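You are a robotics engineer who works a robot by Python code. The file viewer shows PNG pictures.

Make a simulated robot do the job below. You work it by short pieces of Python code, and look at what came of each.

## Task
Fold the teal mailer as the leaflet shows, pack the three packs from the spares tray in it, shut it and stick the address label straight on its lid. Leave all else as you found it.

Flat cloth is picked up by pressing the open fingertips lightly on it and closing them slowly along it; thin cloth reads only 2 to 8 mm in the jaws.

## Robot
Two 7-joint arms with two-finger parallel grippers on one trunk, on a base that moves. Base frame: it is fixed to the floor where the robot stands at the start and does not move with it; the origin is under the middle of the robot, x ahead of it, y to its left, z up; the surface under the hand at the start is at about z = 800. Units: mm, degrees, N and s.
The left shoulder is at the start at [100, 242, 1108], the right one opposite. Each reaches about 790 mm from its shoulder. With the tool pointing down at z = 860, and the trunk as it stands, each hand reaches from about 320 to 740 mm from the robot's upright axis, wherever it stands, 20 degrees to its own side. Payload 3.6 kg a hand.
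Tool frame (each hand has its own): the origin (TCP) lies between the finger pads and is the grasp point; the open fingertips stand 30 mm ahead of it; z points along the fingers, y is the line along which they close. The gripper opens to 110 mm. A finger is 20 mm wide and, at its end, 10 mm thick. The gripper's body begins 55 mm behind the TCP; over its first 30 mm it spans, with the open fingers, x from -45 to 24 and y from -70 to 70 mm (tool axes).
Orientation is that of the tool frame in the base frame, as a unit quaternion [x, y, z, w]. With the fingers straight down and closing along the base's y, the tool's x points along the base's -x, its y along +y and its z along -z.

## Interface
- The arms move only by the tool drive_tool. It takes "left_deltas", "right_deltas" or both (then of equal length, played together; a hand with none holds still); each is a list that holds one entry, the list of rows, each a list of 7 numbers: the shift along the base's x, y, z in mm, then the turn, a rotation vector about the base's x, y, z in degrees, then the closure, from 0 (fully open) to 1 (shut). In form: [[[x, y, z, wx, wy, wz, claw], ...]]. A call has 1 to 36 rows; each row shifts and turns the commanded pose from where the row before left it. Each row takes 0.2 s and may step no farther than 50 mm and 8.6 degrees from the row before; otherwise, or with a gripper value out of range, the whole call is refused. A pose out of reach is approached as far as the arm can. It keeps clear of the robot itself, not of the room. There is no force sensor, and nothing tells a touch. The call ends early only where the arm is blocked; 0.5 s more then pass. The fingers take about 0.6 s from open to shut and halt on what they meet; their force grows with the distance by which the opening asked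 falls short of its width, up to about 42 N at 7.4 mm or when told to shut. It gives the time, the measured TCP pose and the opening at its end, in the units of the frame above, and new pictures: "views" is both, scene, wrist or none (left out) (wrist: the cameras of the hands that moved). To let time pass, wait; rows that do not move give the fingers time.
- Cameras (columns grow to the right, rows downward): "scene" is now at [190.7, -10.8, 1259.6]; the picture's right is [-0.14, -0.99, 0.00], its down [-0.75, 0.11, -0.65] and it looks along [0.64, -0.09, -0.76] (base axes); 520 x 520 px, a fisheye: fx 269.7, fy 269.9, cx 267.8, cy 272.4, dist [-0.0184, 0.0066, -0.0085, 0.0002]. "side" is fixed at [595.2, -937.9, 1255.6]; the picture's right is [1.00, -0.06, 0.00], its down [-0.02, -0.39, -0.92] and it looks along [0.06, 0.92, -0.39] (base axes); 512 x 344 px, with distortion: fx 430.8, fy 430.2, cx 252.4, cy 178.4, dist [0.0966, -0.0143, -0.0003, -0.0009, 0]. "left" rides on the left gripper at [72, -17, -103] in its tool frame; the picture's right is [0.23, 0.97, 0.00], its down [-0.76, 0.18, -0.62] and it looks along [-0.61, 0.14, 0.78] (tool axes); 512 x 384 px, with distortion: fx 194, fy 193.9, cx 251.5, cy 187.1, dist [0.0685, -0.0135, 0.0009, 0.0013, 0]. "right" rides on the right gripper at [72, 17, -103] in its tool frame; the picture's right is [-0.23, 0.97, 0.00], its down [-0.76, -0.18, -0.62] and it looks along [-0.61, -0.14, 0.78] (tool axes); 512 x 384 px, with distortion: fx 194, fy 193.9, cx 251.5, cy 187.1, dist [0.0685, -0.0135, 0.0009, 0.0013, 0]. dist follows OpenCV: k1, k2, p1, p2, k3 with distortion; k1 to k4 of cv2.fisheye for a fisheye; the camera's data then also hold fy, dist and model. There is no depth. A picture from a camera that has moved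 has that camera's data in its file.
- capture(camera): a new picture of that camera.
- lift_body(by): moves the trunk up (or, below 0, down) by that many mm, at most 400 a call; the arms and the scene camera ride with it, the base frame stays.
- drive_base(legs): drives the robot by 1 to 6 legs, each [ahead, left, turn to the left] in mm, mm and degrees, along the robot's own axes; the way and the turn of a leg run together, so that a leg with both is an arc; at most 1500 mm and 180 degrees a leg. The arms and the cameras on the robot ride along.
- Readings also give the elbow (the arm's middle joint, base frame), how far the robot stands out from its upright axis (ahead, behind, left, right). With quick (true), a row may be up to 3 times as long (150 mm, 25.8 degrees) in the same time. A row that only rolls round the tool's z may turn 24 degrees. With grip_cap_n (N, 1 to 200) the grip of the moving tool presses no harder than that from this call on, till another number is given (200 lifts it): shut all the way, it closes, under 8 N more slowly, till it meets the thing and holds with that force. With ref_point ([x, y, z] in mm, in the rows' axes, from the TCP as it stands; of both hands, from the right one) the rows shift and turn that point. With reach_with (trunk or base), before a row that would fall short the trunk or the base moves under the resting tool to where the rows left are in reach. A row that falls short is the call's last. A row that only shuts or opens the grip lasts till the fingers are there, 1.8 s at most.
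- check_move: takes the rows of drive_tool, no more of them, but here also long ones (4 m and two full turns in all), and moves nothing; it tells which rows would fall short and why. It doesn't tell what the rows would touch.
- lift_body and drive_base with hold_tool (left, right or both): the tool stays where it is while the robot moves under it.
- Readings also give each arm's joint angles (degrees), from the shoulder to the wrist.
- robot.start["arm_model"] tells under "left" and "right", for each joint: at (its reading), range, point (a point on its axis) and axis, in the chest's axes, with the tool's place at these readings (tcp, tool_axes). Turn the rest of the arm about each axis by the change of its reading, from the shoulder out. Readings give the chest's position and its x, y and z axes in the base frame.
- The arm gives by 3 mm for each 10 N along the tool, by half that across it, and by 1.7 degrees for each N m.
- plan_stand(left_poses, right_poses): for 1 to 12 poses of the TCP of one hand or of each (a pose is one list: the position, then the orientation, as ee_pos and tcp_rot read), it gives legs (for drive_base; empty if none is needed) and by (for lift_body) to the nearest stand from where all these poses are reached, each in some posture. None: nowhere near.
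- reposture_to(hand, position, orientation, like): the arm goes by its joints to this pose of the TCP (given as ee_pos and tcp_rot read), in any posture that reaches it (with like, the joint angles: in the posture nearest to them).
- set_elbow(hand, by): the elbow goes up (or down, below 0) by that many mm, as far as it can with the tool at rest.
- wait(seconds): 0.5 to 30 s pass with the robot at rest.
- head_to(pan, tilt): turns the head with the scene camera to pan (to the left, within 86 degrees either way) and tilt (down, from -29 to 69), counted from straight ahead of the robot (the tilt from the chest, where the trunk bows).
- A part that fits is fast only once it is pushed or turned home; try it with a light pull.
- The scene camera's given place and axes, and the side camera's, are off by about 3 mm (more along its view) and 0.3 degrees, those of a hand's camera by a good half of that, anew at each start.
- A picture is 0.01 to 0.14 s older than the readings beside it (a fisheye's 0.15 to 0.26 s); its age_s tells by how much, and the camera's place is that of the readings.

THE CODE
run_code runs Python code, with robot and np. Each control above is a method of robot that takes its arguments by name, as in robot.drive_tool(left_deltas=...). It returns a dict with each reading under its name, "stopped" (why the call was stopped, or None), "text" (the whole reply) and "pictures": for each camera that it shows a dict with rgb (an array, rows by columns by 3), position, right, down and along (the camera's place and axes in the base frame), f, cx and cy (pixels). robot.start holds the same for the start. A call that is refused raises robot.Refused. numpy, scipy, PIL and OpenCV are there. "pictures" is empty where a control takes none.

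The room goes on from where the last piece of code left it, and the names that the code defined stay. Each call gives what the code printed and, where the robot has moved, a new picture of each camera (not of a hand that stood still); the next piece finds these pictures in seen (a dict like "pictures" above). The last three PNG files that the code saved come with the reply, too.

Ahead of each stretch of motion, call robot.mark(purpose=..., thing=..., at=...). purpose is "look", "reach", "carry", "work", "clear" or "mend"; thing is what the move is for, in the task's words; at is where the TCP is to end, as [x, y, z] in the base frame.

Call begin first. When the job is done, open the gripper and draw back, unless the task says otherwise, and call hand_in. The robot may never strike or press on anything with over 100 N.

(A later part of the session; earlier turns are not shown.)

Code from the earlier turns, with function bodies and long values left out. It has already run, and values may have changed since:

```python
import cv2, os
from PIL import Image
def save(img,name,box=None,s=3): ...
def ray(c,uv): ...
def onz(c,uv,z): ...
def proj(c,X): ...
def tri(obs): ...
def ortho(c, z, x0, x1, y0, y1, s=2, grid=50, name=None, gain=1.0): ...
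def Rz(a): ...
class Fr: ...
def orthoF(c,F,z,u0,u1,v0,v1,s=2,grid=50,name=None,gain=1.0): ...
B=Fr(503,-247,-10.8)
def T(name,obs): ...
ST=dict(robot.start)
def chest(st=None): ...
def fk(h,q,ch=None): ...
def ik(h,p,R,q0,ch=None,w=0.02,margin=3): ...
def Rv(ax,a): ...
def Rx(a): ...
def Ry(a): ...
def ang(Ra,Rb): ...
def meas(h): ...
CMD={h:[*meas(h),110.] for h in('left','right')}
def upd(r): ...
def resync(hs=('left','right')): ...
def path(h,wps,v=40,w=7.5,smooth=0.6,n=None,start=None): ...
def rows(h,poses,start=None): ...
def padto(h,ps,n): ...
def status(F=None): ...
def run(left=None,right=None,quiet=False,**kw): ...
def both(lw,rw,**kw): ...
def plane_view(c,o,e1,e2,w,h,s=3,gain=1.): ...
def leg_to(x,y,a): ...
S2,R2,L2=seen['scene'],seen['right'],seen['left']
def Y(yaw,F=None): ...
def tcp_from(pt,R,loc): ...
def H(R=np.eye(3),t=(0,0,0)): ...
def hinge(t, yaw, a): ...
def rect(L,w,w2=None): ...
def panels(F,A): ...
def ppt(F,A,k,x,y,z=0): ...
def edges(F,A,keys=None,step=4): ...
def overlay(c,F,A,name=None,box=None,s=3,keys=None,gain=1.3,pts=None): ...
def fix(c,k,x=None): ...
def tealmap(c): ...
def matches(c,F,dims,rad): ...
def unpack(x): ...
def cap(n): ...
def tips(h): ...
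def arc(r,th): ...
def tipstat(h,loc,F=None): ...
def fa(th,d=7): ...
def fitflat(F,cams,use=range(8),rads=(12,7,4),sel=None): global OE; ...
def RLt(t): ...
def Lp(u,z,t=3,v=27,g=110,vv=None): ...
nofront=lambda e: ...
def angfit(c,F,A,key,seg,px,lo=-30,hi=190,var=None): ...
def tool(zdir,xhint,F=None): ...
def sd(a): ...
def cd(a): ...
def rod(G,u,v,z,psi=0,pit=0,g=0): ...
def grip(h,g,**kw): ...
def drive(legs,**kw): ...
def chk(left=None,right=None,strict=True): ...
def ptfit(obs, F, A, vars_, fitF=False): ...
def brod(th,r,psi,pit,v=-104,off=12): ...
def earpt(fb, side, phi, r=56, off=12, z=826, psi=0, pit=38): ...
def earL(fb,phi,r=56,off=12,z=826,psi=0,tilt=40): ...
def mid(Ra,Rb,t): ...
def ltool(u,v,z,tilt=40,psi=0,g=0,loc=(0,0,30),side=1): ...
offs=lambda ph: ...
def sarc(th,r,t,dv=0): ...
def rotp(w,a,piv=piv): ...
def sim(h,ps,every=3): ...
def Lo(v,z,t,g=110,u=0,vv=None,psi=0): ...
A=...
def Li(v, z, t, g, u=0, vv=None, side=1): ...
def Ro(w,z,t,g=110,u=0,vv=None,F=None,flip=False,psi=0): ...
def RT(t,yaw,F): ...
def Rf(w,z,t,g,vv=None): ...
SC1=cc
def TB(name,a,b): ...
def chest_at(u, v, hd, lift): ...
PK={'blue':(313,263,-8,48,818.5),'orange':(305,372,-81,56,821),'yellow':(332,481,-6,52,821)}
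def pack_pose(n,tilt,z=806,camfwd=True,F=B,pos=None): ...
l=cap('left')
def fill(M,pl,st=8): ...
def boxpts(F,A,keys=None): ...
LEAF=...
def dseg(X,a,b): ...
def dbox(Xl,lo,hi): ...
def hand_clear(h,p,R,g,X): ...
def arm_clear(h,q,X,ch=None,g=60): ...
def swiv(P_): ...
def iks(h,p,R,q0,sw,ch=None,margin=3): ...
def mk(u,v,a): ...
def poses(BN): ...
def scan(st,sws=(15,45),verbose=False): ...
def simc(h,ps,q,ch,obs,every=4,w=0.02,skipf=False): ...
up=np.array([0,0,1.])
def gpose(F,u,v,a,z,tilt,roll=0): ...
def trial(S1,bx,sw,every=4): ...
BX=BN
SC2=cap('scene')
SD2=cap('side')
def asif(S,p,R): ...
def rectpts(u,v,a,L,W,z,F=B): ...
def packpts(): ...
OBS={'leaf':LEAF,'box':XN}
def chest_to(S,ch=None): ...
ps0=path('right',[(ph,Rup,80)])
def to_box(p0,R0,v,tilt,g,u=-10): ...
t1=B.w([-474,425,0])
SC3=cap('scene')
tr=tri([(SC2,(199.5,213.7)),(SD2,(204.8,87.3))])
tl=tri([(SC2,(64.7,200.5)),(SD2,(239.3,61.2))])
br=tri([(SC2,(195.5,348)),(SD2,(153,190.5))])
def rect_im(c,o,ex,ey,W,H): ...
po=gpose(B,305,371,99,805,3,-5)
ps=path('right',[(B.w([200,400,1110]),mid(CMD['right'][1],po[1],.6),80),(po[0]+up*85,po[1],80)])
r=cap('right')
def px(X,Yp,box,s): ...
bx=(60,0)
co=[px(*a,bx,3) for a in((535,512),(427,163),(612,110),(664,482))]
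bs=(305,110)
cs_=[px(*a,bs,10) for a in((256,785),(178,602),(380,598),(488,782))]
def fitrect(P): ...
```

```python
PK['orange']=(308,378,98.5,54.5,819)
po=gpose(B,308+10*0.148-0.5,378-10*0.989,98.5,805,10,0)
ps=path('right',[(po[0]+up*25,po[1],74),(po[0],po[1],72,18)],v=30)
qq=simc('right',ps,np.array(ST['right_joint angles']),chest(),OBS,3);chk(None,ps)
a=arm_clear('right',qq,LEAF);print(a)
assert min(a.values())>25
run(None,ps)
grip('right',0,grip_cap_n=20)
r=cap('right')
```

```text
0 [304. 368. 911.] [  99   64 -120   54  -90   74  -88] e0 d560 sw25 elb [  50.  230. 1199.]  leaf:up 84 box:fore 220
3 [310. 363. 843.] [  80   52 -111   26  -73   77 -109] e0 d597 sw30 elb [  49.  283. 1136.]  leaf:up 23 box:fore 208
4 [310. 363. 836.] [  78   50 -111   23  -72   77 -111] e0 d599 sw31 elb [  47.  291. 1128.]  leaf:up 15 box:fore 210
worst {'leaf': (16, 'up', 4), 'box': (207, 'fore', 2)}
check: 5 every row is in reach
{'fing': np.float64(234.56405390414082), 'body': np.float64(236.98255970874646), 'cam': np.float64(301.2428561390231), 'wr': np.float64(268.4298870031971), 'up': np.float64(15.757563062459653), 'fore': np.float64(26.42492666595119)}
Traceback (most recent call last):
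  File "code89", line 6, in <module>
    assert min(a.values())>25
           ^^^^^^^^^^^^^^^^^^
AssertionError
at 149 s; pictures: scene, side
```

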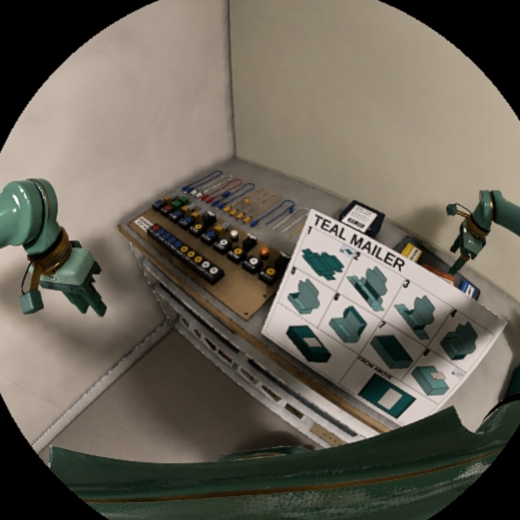

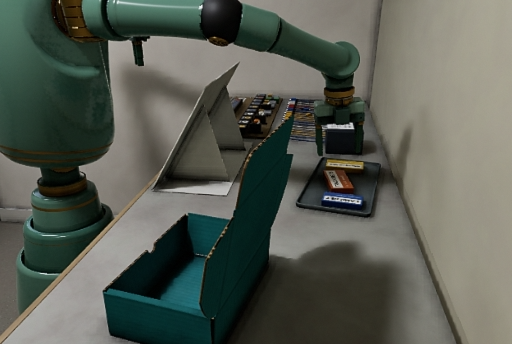

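```python
po=gpose(B,308+10*0.148-0.8,378-10*0.989,98.5,805.5,10,-5)
ps=path('right',[(po[0]+up*25,po[1],74),(po[0],po[1],72,18)],v=30)
qq=simc('right',ps,np.array(ST['right_joint angles']),chest(),OBS,3);chk(None,ps)
a=arm_clear('right',qq,LEAF)
assert min(a.values())>30
run(None,ps)
grip('right',0,grip_cap_n=20)
r=cap('right')
```

```text
0 [303. 368. 912.] [ 100   64 -120   56  -91   72  -86] e0 d557 sw25 elb [  49.  225. 1201.]  leaf:up 86 box:fore 218
3 [307. 363. 846.] [  84   60 -113   44  -76   64  -96] e0 d578 sw28 elb [  49.  243. 1158.]  leaf:up 47 box:fore 192
4 [307. 363. 839.] [  83   60 -113   42  -75   64  -97] e0 d580 sw29 elb [  48.  246. 1153.]  leaf:up 42 box:fore 191
worst {'leaf': (42, 'up', 4), 'box': (192, 'fore', 4)}
check: 5 every row is in reach
left tcp(F) [-386.7  876.7 1046.5] meas-cmd(F) [-0.3 -0.5  0.2] rot err [0. 0. 0.] gap 31.8 q [ 122   60 -113  127  128  -98   82] elb [-668.  936. 1274.]
right tcp(F) [303.9 362.2 838.8] meas-cmd(F) [-2.9 -0.4 -0.3] rot err [-0.   0.2 -0.1] gap 72.5 q [  83   61 -113   45  -76   63  -95] elb [  48.  239. 1154.]
t 150.7 base [119.3, 262.2, 35.0] chest [154.6, 283.5, 1210.9] stopped None
left tcp(F) [-386.6  876.8 1046.4] meas-cmd(F) [-0.2 -0.4  0.1] rot err [0. 0. 0.] gap 31.8 q [ 122   60 -113  127  128  -98   82] elb [-668.  936. 1274.]
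right tcp(F) [304.3 363.3 836.3] meas-cmd(F) [-2.5  0.7 -2.8] rot err [ 0.2  0.  -0. ] gap 54.2 q [  83   61 -112   45  -76   63  -95] elb [  50.  239. 1157.]
t 153.1 base [119.3, 262.2, 35.0] chest [154.7, 283.6, 1210.9] stopped None
at 153 s; pictures: scene, right, side
```

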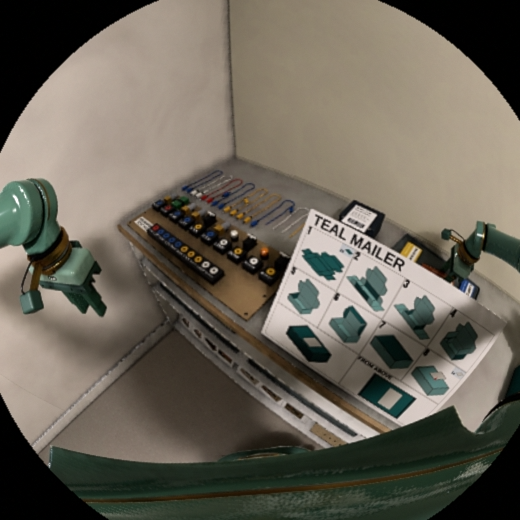

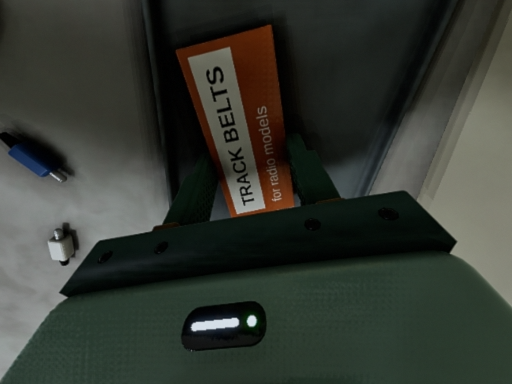

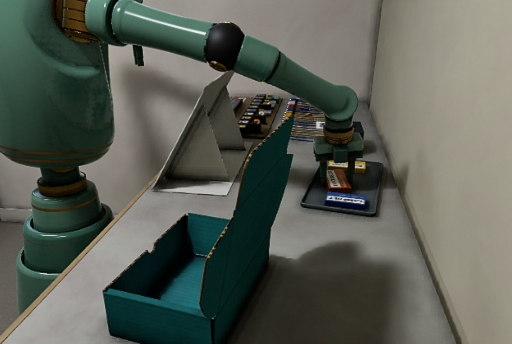

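```python
s=cap('side')
a=overlay(SD2,BX,None,box=(285,140,400,230),s=6);b=overlay(s,BX,None,box=(285,140,400,230),s=6)
Image.fromarray(np.concatenate([a,b],1)).save('a.png')
g0=cv2.cvtColor(SD2['rgb'],cv2.COLOR_RGB2GRAY).astype(np.float32);g1=cv2.cvtColor(s['rgb'],cv2.COLOR_RGB2GRAY).astype(np.float32)
def shift(g0,g1,box,m=10):
    x0,y0,x1,y1=box;T=cv2.resize(g0[y0:y1,x0:x1],None,fx=4,fy=4,interpolation=cv2.INTER_CUBIC);I=cv2.resize(g1[y0-m:y1+m,x0-m:x1+m],None,fx=4,fy=4,interpolation=cv2.INTER_CUBIC)
    Rm=cv2.matchTemplate(I,T,cv2.TM_CCOEFF_NORMED);_,v,_,l=cv2.minMaxLoc(Rm);return np.array(l)/4-m,round(v,2)
for n,bx_,pt,z in(('corner near-left',(292,196,312,214),(298,206),808),('corner near-right',(362,206,380,222),(372,215),808),('blue',(318,192,366,210),(342,199),818)):
    d,v=shift(g0,g1,bx_);print(n,d,v,(B.l(np.ravel(onz(s,np.array(pt)+d,z)))-B.l(np.ravel(onz(s,np.array(pt),z)))).round(1))
print('tips',B.l(tips('right')).round(1)[[0,1,2,5,6,7]])
```

```text
corner near-left [4.5 0. ] 0.99 [10.2  1.3  0. ]
corner near-right [ 4.8 -0.2] 0.98 [10.3  2.5  0. ]
blue [3.5 0. ] 0.97 [7.9 1.  0. ]
tips [[331.4 382.2 811. ]
 [334.3 362.7 807.4]
 [341.3 383.5 811.8]
 [277.9 375.  806.3]
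 [280.8 355.6 802.8]
 [268.  373.7 805.5]]
at 153 s; pictures: a.png
```

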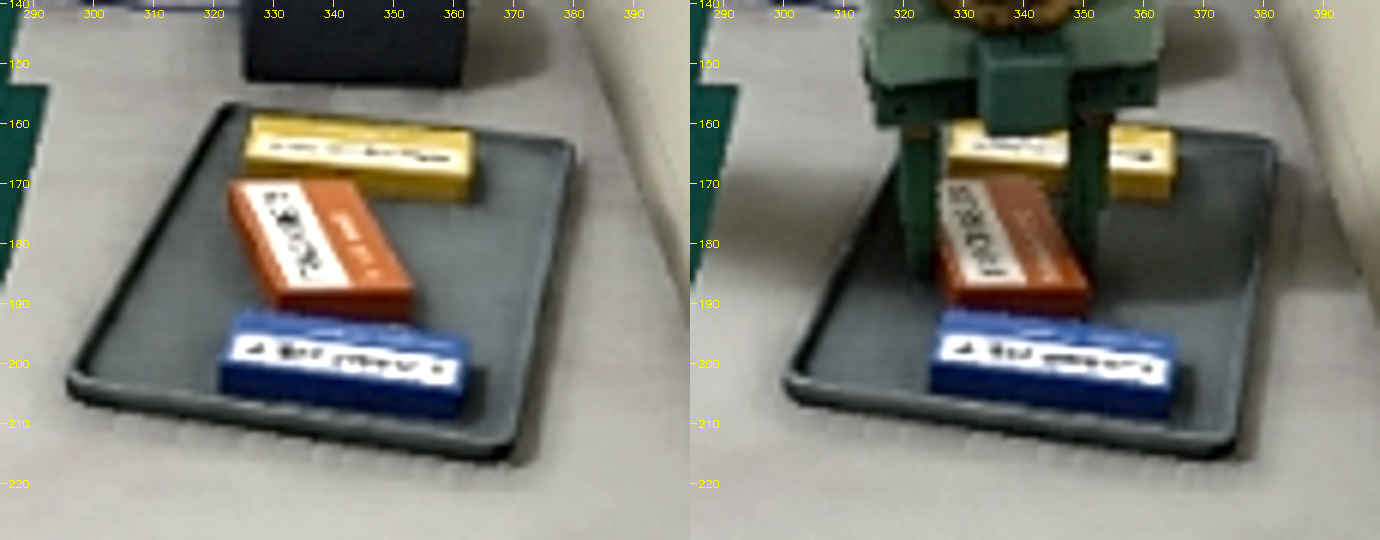

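```python
r_or0=r
p0,R0,g=CMD['right']
pb,Rb=gpose(BX,-6,-63.5,0,806,10)
w=[(p0+up*70,R0,0,28),(B.w([235,225,960]),mid(R0,Rb,0.5),0),(BX.w([0,250,950]),Rb,0),(BX.w([-18,150,938]),Rb,0),(pb+up*92-BX.R[:,0]*6,Rb,0)]
ps=path('right',w)
simc('right',[[p,R,54] for p,R,g in ps],np.array(ST['right_joint angles']),chest(),OBS,5);chk(None,ps)
robot.mark(purpose='carry',thing='orange pack',at=[float(x) for x in pb])
run(None,ps)
r=cap('right');s=cap('side')
overlay(r,BX,A,'a.png',box=(0,0,512,300),s=2.5,gain=1.8,keys=['base','f','b','l1','r1','l2','r2']);overlay(s,BX,A,'b.png',box=(80,120,330,344),s=4)
```

```text
0 [307. 363. 850.] [  85   61 -113   45  -77   65  -95] e0 d577 sw28 elb [  48.  240. 1160.]  leaf:up 49 box:fore 192
5 [281. 312. 928.] [ 103   80 -116   70  -97   71  -65] e0 d523 sw17 elb [  19.  148. 1204.]  leaf:up 120 box:fore 179
10 [230. 223. 959.] [ 108  100 -110   90 -117   82  -28] e0 d466 sw5 elb [ -51.   63. 1194.]  leaf:body 150 box:body 94
15 [148. 172. 953.] [ 107  117 -108  109 -130   89   10] e0 d396 sw2 elb [-128.   16. 1179.]  leaf:body 97 box:body 70
20 [ 73.  48. 938.] [ 105  138 -106  110 -130   86    7] e0 d393 sw2 elb [-237.  -10. 1174.]  leaf:body 166 box:fing 31
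25 [  33. -138.  930.] [ 105  141 -104   75 -115   82  -31] e0 d510 sw4 elb [-256.  -10. 1172.]  leaf:up 236 box:cam 33
26 [  30. -154.  929.] [ 105  141 -104   71 -114   82  -35] e0 d522 sw4 elb [-252.  -10. 1171.]  leaf:up 236 box:fing 28
worst {'leaf': (50, 'up', 0), 'box': (28, 'fing', 26)}
check: 27 every row is in reach
left tcp(F) [-385.8  875.3 1046.9] meas-cmd(F) [ 0.7 -1.8  0.6] rot err [0.1 0.1 0. ] gap 31.8 q [ 124   60 -114  127  130  -98   82] elb [-665.  937. 1274.]
right tcp(F) [  29.6 -152.7  929.3] meas-cmd(F) [-0.3  0.9  0. ] rot err [-0.1 -0.1  0.2] gap 27.7 q [ 106  142 -102   72 -117   85  -36] elb [-256.  -11. 1163.]
t 159.5 base [119.3, 262.2, 35.0] chest [156.5, 283.2, 1205.9] stopped None
at 161 s; pictures: scene, right, side, a.png, b.png
```

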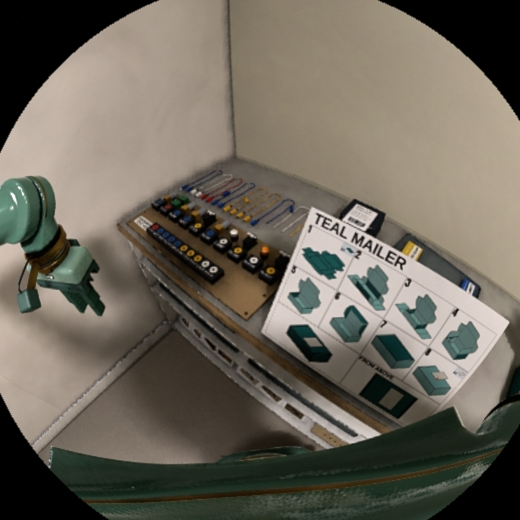

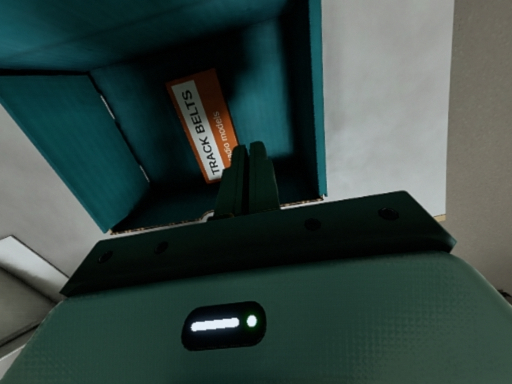

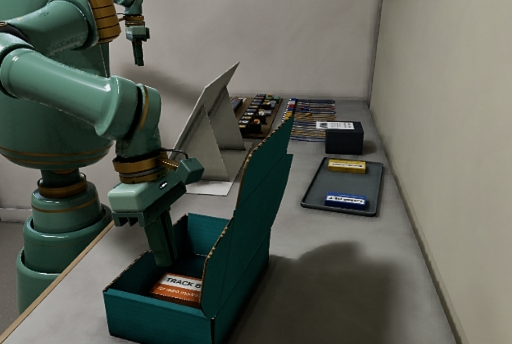

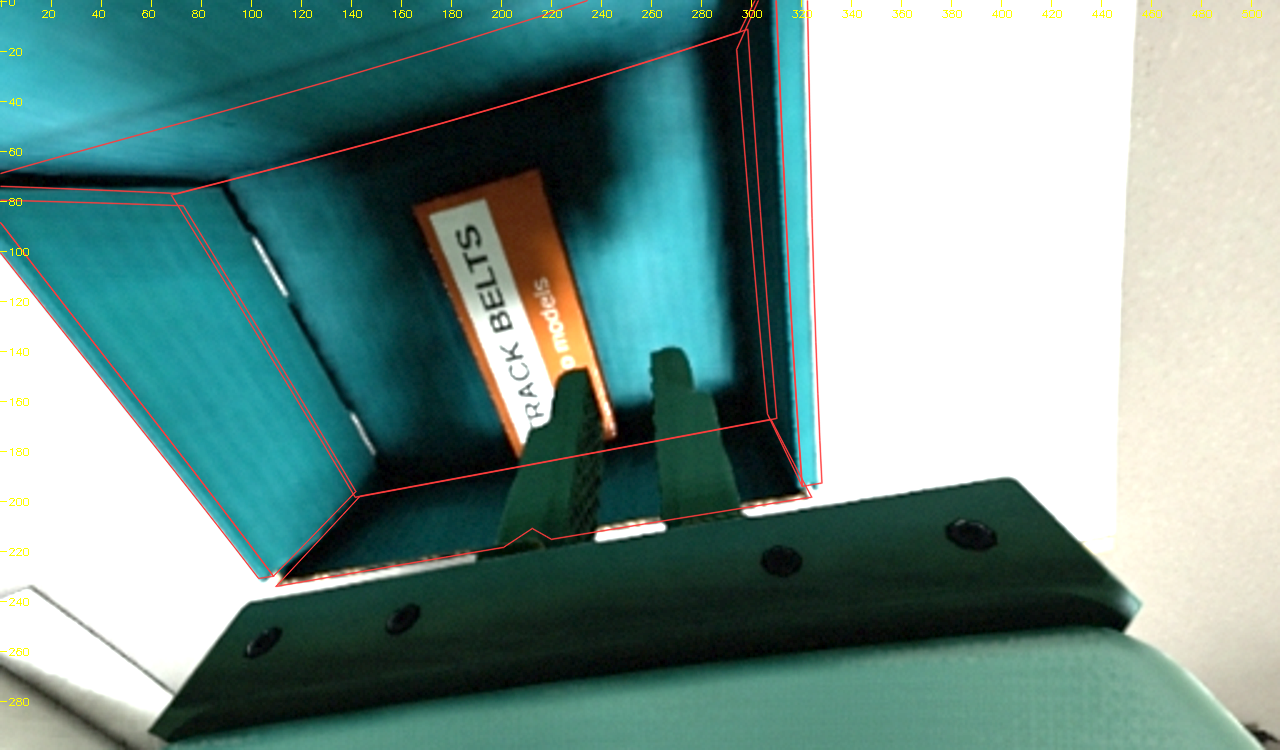

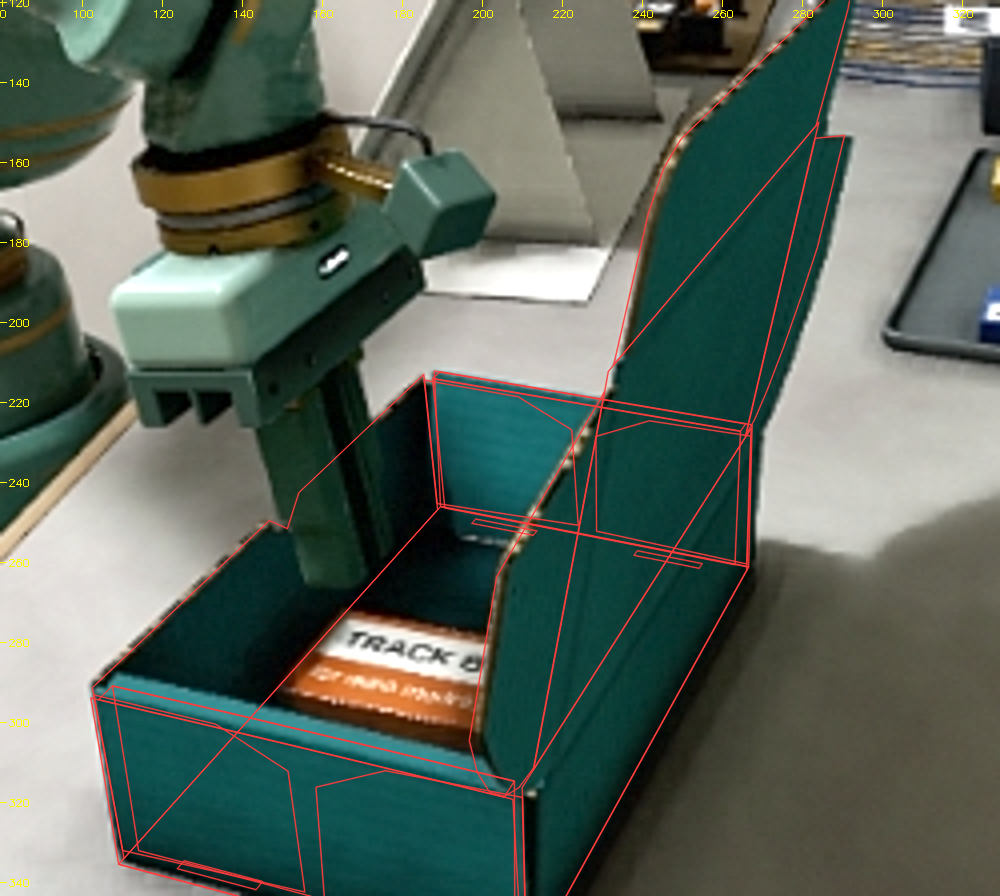

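```python
r_in1=r;s_in1=s
overlay(r,BX,None,'a.png',box=(60,50,260,240),s=6,gain=2.0)
overlay(s,BX,None,'b.png',box=(170,200,240,275),s=12,gain=2.0)
f=lambda c,uv,z:BX.l(np.ravel(onz(c,np.array(uv,float),z))).round(1)
print('slits',[f(r,a,803) for a in((101,94),(115,118),(140,165),(150,181),(89,74))])
print('pack',[f(r,px(*a,(0,0),2.5),819) for a in((414,206),(538,169),(616,436))])
print('top corners',[f(r,px(*a,(0,0),2.5),876.5) for a in((266,581),(808,485),(820,486))])
print('side slit',[f(s,a,803) for a in((195,253.3),(207,255))])
```

```text
slits [array([ 57.6,  98.4, 803. ]), array([ 31.7,  97.8, 803. ]), array([-29. ,  99.1, 803. ]), array([-54. ,  97.4, 803. ]), array([ 77. ,  99.1, 803. ])]
pack [array([ 52.8,  16.1, 819. ]), array([ 54.2, -37.5, 819. ]), array([-64. , -40.5, 819. ])]
top corners [array([-77.1, 122.4, 876.5]), array([ -75. , -119.4,  876.5]), array([ -76.3, -123.9,  876.5])]
side slit [array([-57.1, 103.6, 803. ]), array([-33.2, 105.7, 803. ])]
at 161 s; pictures: a.png, b.png
```

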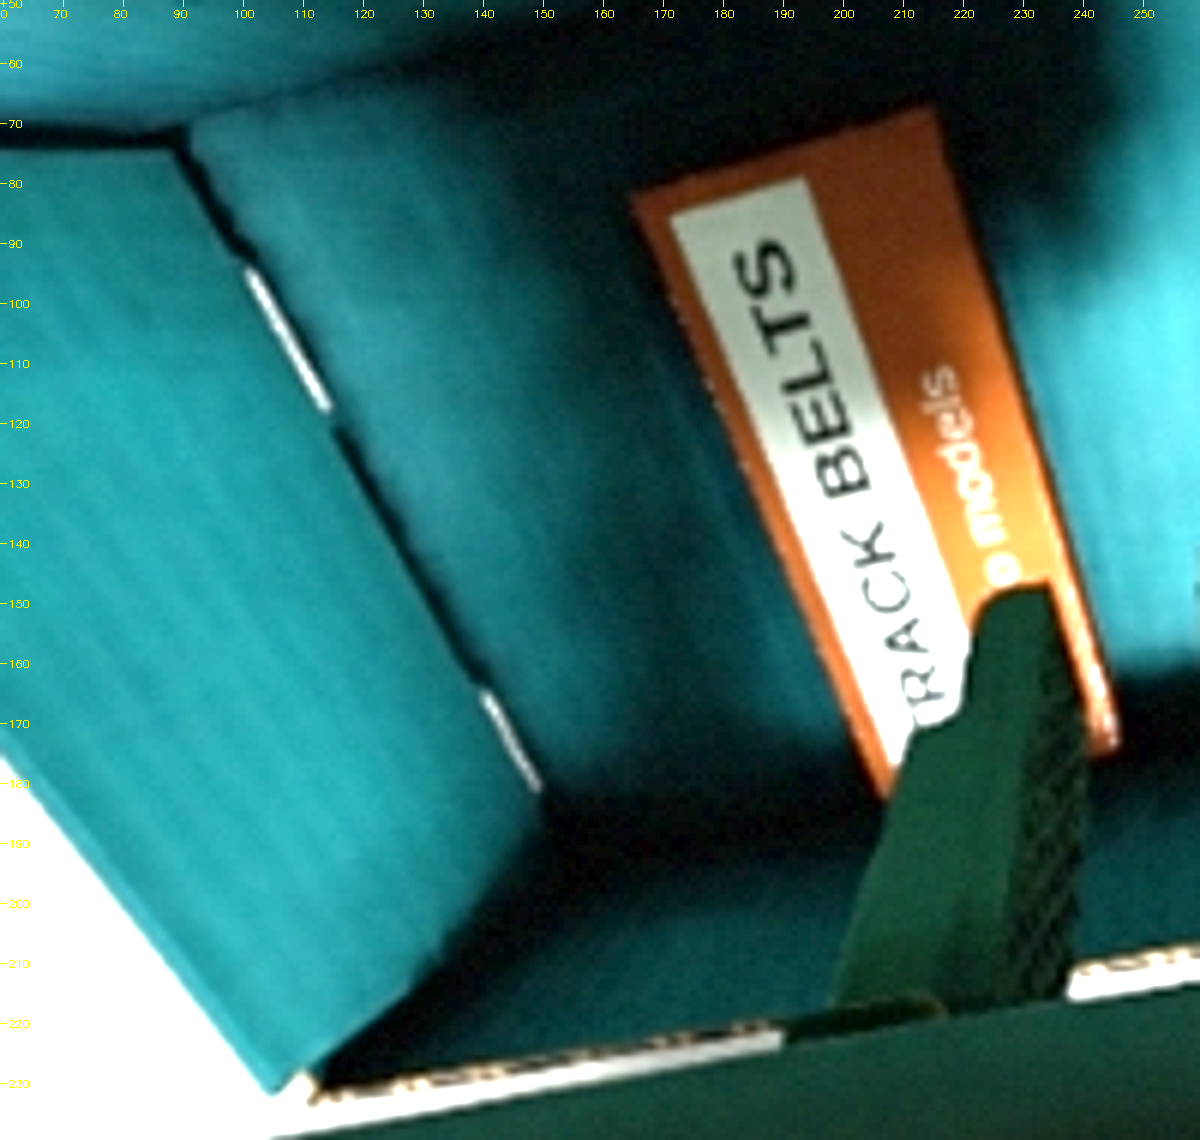

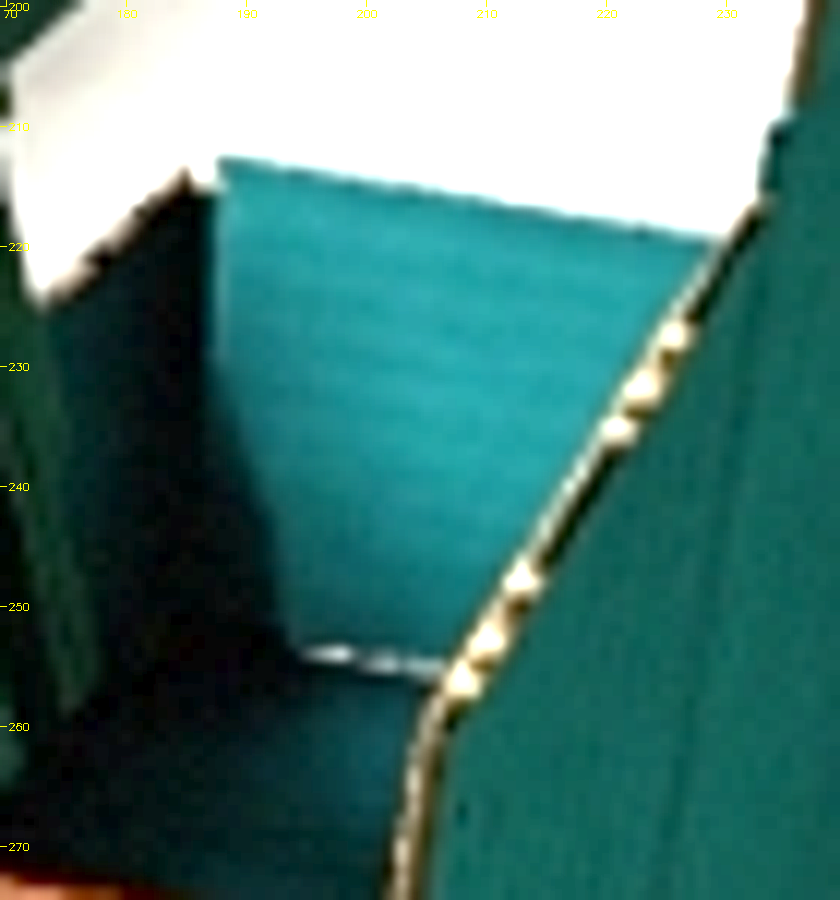

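```python
for a,b in(((140,165),(207,255)),((150,181),(195,253.3))):
    X,e=tri([(r_in1,a),(s_in1,b)]);print(BX.l(X).round(1),e)
X,e=tri([(r_in1,(108,106)),(SC2,(337.7,278))]);print('rear',BX.l(X).round(1),e)
overlay(SC2,BX,None,'a.png',box=(305,240,425,345),s=10,gain=1.5)
overlay(S2,BX,None,'b.png',box=(140,200,320,370),s=6,gain=1.3)
overlay(L2,BX,None,'c.png',box=(230,0,512,200),s=4,gain=1.5)
```

```text
[-26.3  91.6 813.3] [array([-0., -0.]), array([-0.,  0.])]
[-50.4  90.7 812.4] [array([-0.1, -0.1]), array([-0.1,  0. ])]
rear [ 44.7  94.1 808.4] [array([0.1, 0. ]), array([ 0., -0.])]
at 161 s; pictures: a.png, b.png, c.png
```

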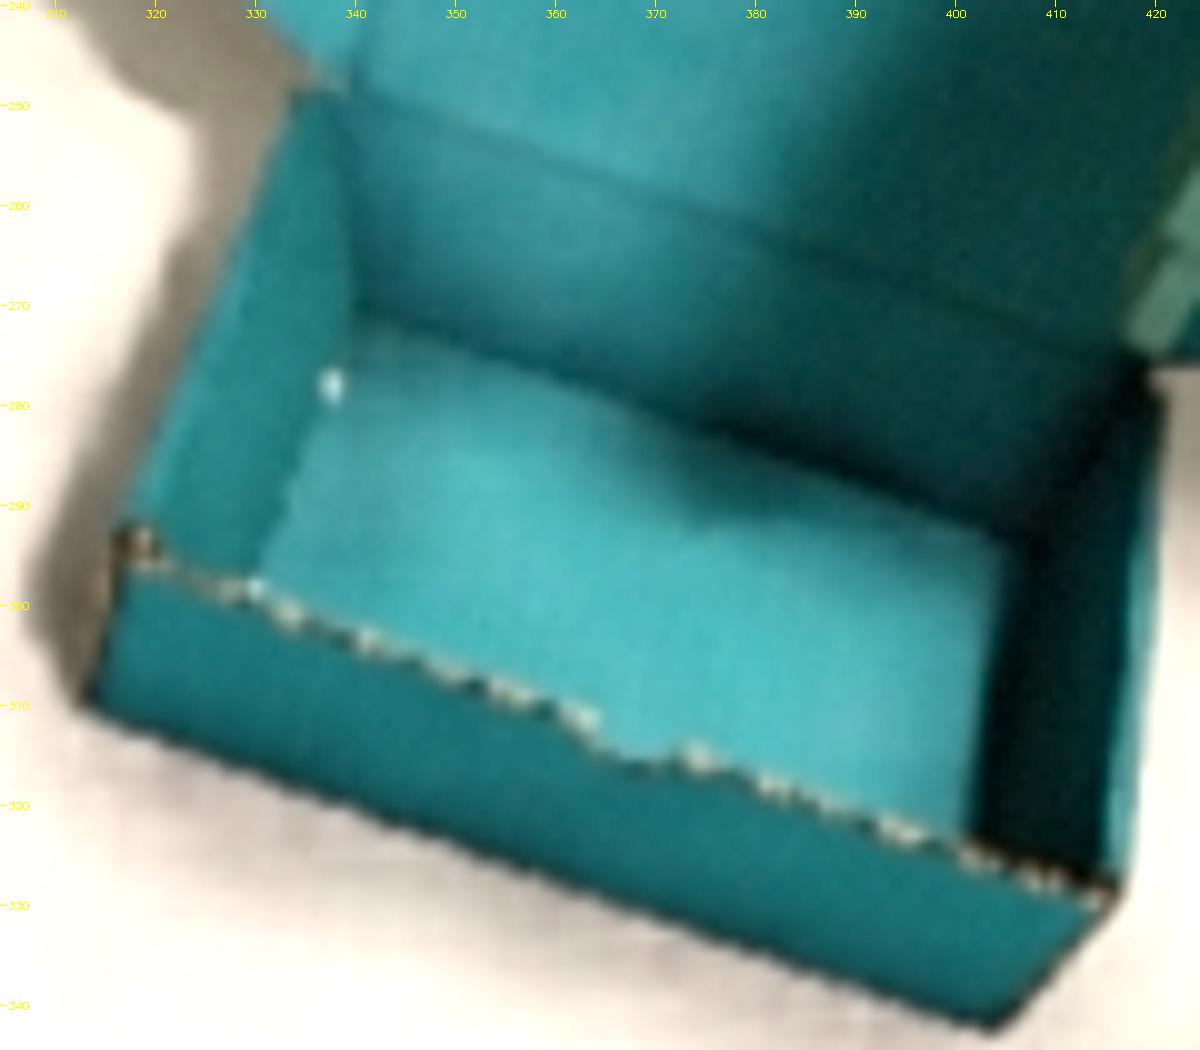

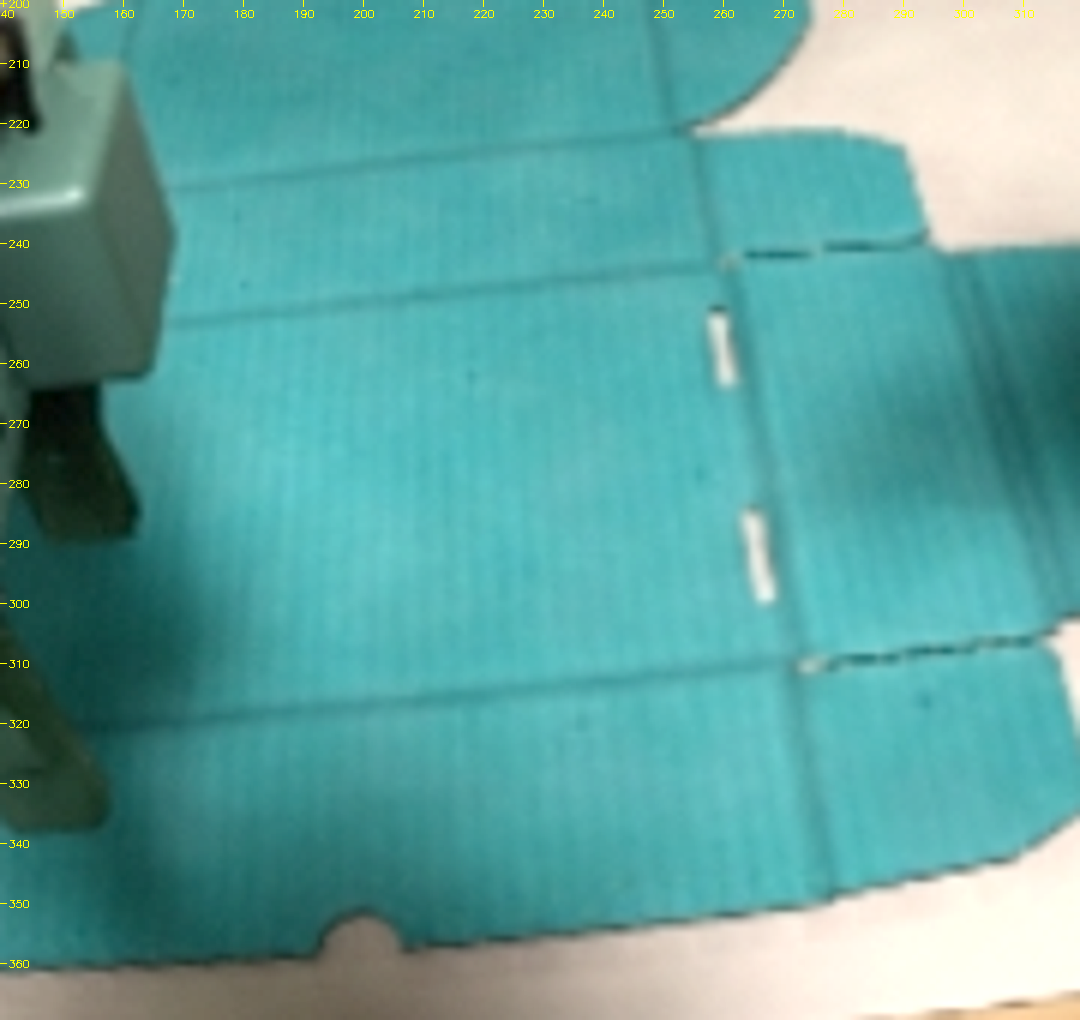

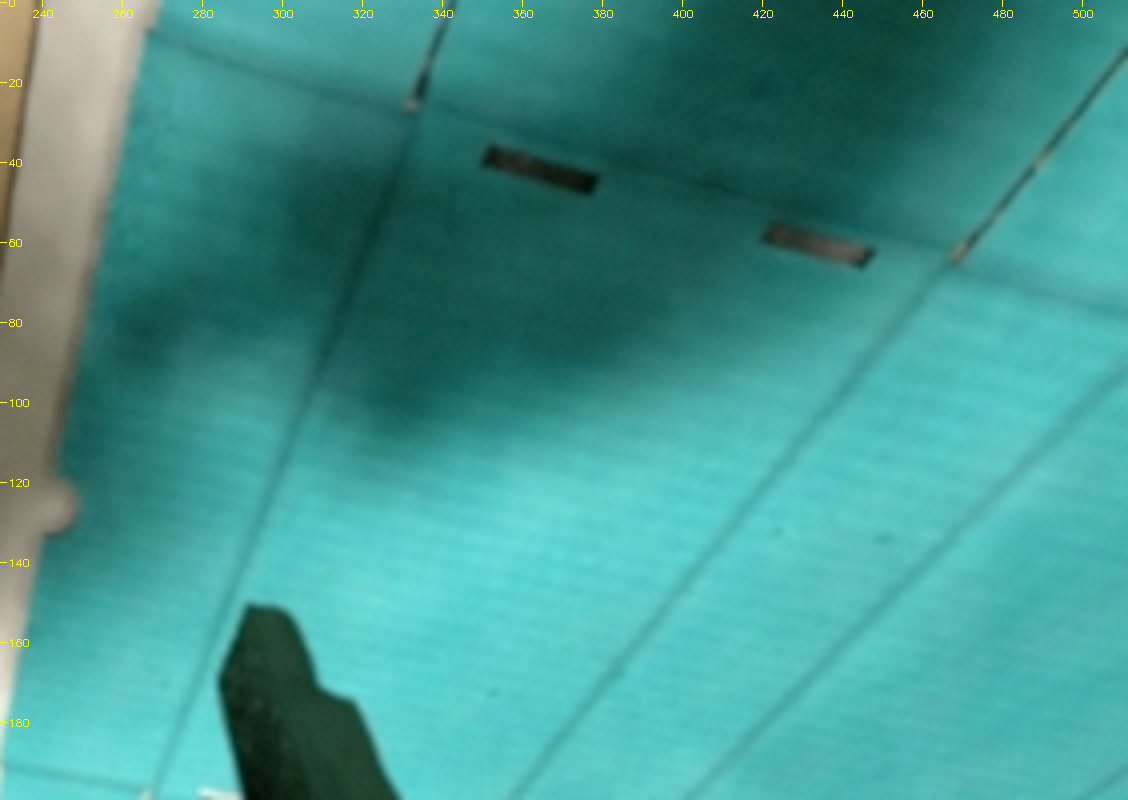

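```python
pts=np.array([BX.w([u,v,z]) for u in(-60,0,60) for v,z in((-114.6,876),(-114.6,803),(-104,806),(-93,810))])
def gam(c,g): 
    c=dict(c);c['rgb']=(255*(c['rgb']/255.)**g).astype(np.uint8);return c
overlay(gam(r_in1,0.55),BX,None,'a.png',box=(240,0,350,215),s=5,gain=1.5,pts=pts)
overlay(gam(SC2,0.55),BX,None,'b.png',box=(385,265,430,345),s=12,gain=1.4,pts=pts)
```

```text
at 161 s; pictures: a.png, b.png
```

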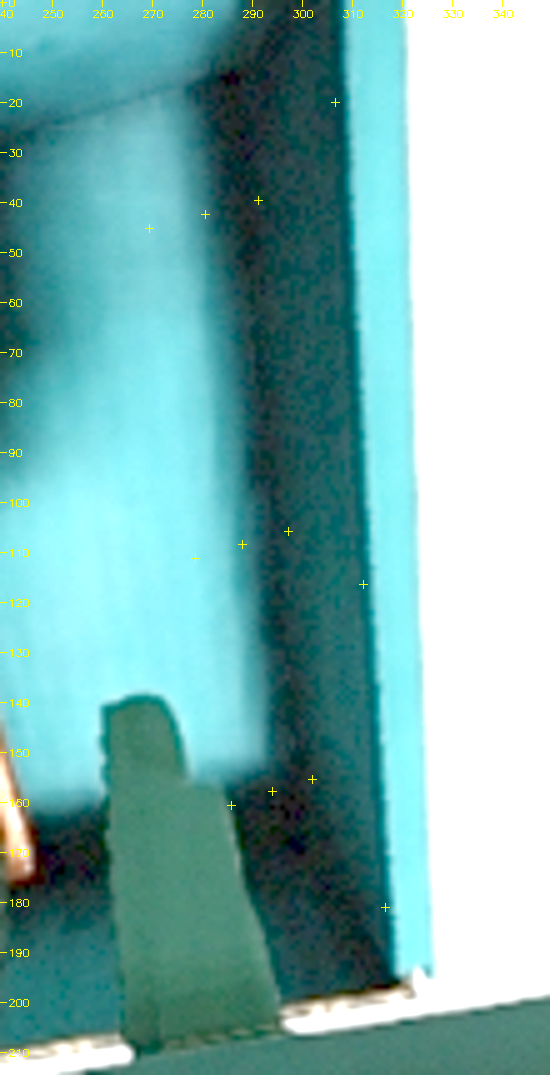

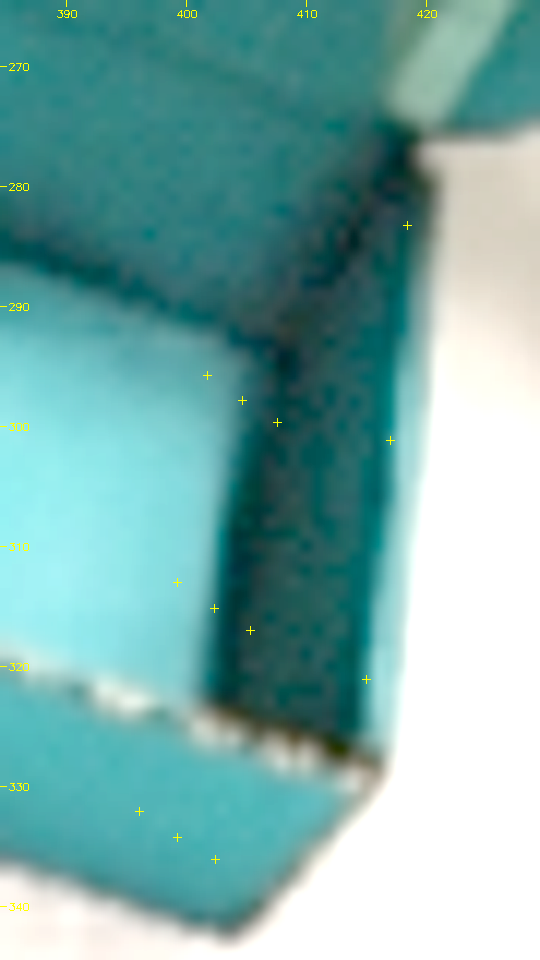

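```python
import linecache
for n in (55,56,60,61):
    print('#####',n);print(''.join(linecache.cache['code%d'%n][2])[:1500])
ims=[]
for k in ['cl','cl_','cc','c1','cr','crE']:
    im=gam(globals()[k],0.7)['rgb'];im=cv2.resize(im,(512,384));im=im.copy();cv2.putText(im,k,(5,20),0,0.7,(255,255,0));ims.append(im)
Image.fromarray(np.concatenate([np.concatenate(ims[:3],1),np.concatenate(ims[3:],1)],0)).save('a.png')
overlay(gam(l,0.7),BX,None,'b.png',box=(200,0,340,220),s=5) if isinstance(l,dict) else None
```

```text
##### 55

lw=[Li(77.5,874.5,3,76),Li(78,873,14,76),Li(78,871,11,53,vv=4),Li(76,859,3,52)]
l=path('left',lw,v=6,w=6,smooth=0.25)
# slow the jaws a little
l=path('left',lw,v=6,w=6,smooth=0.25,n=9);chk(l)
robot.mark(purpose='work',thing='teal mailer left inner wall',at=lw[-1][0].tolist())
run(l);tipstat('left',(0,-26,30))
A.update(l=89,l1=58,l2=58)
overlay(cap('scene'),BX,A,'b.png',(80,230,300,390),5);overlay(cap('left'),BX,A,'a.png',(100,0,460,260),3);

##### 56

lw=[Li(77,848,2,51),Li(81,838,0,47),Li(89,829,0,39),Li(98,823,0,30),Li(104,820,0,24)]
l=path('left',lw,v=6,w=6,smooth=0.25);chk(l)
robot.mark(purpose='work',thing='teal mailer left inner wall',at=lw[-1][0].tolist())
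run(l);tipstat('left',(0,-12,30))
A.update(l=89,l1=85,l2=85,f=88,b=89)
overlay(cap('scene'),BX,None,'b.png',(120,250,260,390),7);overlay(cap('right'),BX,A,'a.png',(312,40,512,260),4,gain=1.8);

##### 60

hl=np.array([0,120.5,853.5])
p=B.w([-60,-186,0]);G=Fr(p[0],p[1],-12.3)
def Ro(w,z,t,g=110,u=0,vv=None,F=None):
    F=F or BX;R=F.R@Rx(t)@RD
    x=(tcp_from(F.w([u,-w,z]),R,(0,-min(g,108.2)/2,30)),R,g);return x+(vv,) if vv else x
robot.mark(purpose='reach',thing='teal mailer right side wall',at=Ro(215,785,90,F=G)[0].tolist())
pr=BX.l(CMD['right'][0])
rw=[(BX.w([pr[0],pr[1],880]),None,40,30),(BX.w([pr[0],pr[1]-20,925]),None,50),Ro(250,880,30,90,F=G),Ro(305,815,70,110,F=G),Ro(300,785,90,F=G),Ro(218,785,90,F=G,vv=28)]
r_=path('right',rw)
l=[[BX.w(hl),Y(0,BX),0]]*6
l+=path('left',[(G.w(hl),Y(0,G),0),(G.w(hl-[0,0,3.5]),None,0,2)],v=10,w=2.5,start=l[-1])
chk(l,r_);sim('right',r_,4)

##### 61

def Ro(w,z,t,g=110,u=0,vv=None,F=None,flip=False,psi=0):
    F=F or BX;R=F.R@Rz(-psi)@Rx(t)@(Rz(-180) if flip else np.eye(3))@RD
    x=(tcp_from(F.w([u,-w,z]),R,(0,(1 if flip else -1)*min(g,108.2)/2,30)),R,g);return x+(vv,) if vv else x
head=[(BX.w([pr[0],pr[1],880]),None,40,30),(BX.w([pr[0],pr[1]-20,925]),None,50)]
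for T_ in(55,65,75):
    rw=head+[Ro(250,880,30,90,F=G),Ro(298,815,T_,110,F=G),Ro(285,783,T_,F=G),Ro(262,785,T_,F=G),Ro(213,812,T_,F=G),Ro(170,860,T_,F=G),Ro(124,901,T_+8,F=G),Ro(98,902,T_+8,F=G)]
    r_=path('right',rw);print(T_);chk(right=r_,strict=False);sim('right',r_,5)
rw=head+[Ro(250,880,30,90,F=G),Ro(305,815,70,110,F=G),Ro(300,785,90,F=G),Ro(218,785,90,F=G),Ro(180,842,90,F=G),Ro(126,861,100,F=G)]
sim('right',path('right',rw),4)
at 161 s; pictures: a.png, b.png
```

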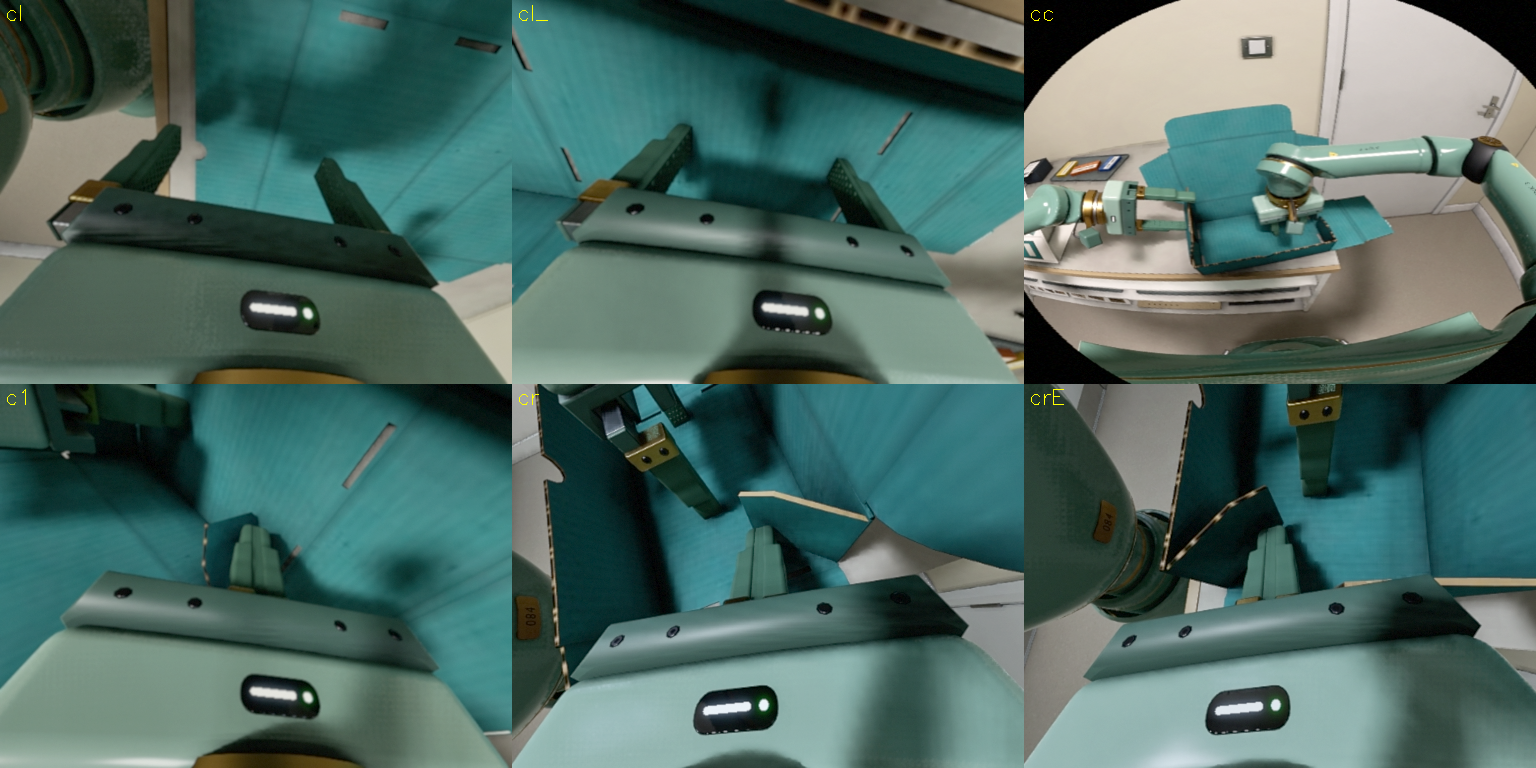

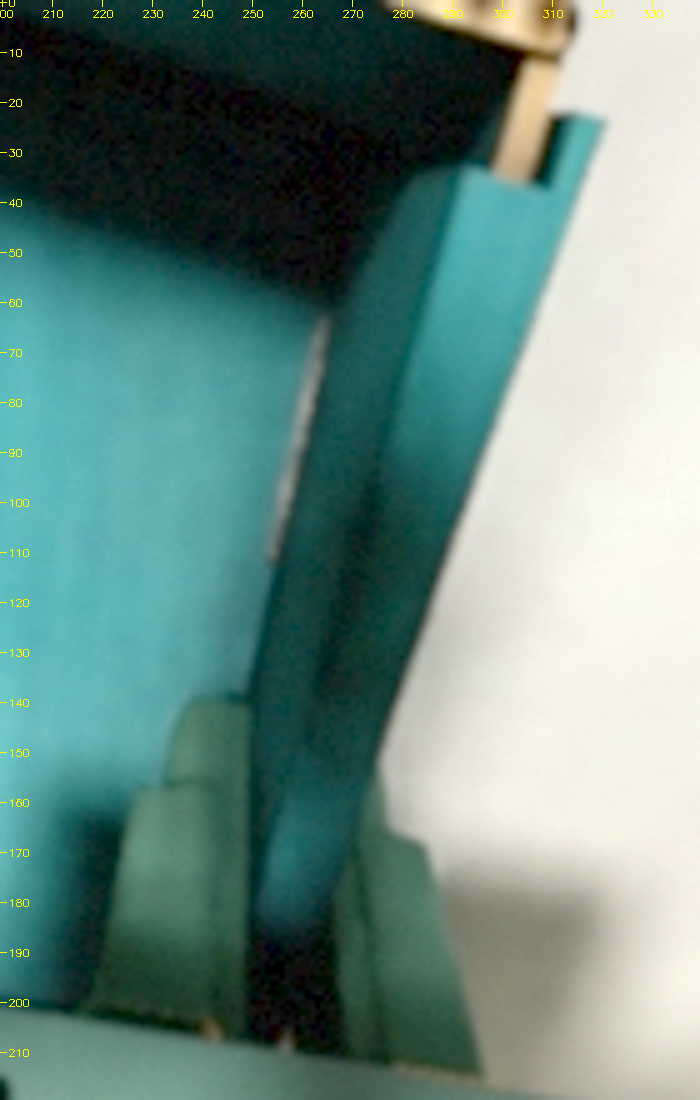

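```python
a=overlay(S2,BX,None,box=(310,225,370,310),s=10,gain=1.1);b=overlay(SC1,BX,None,box=(335,258,395,343),s=10,gain=1.1)
Image.fromarray(np.concatenate([a,b],1)).save('a.png')
overlay(r_in1,BX,None,'b.png',box=(80,65,165,195),s=9,gain=1.2)
print(r_in1['rgb'][106,104:112],r_in1['rgb'][150,350])
for k in ['R0','R1','R2','cr','crE','c1']: print(k,B.l(globals()[k]['position']).round())
```

```text
[[ 6 41 43]
 [ 5 35 38]
 [27 50 52]
 [78 95 96]
 [69 82 82]
 [19 31 31]
 [ 0 11 12]
 [ 4 22 25]] [174 183 183]
Traceback (most recent call last):
  File "code98", line 5, in <module>
    for k in ['R0','R1','R2','cr','crE','c1']: print(k,B.l(globals()[k]['position']).round())
                                                           ~~~~~~~~~~~~^^^^^^^^^^^^
IndexError: only integers, slices (`:`), ellipsis (`...`), numpy.newaxis (`None`) and integer or boolean arrays are valid indices
at 161 s; pictures: a.png, b.png
```

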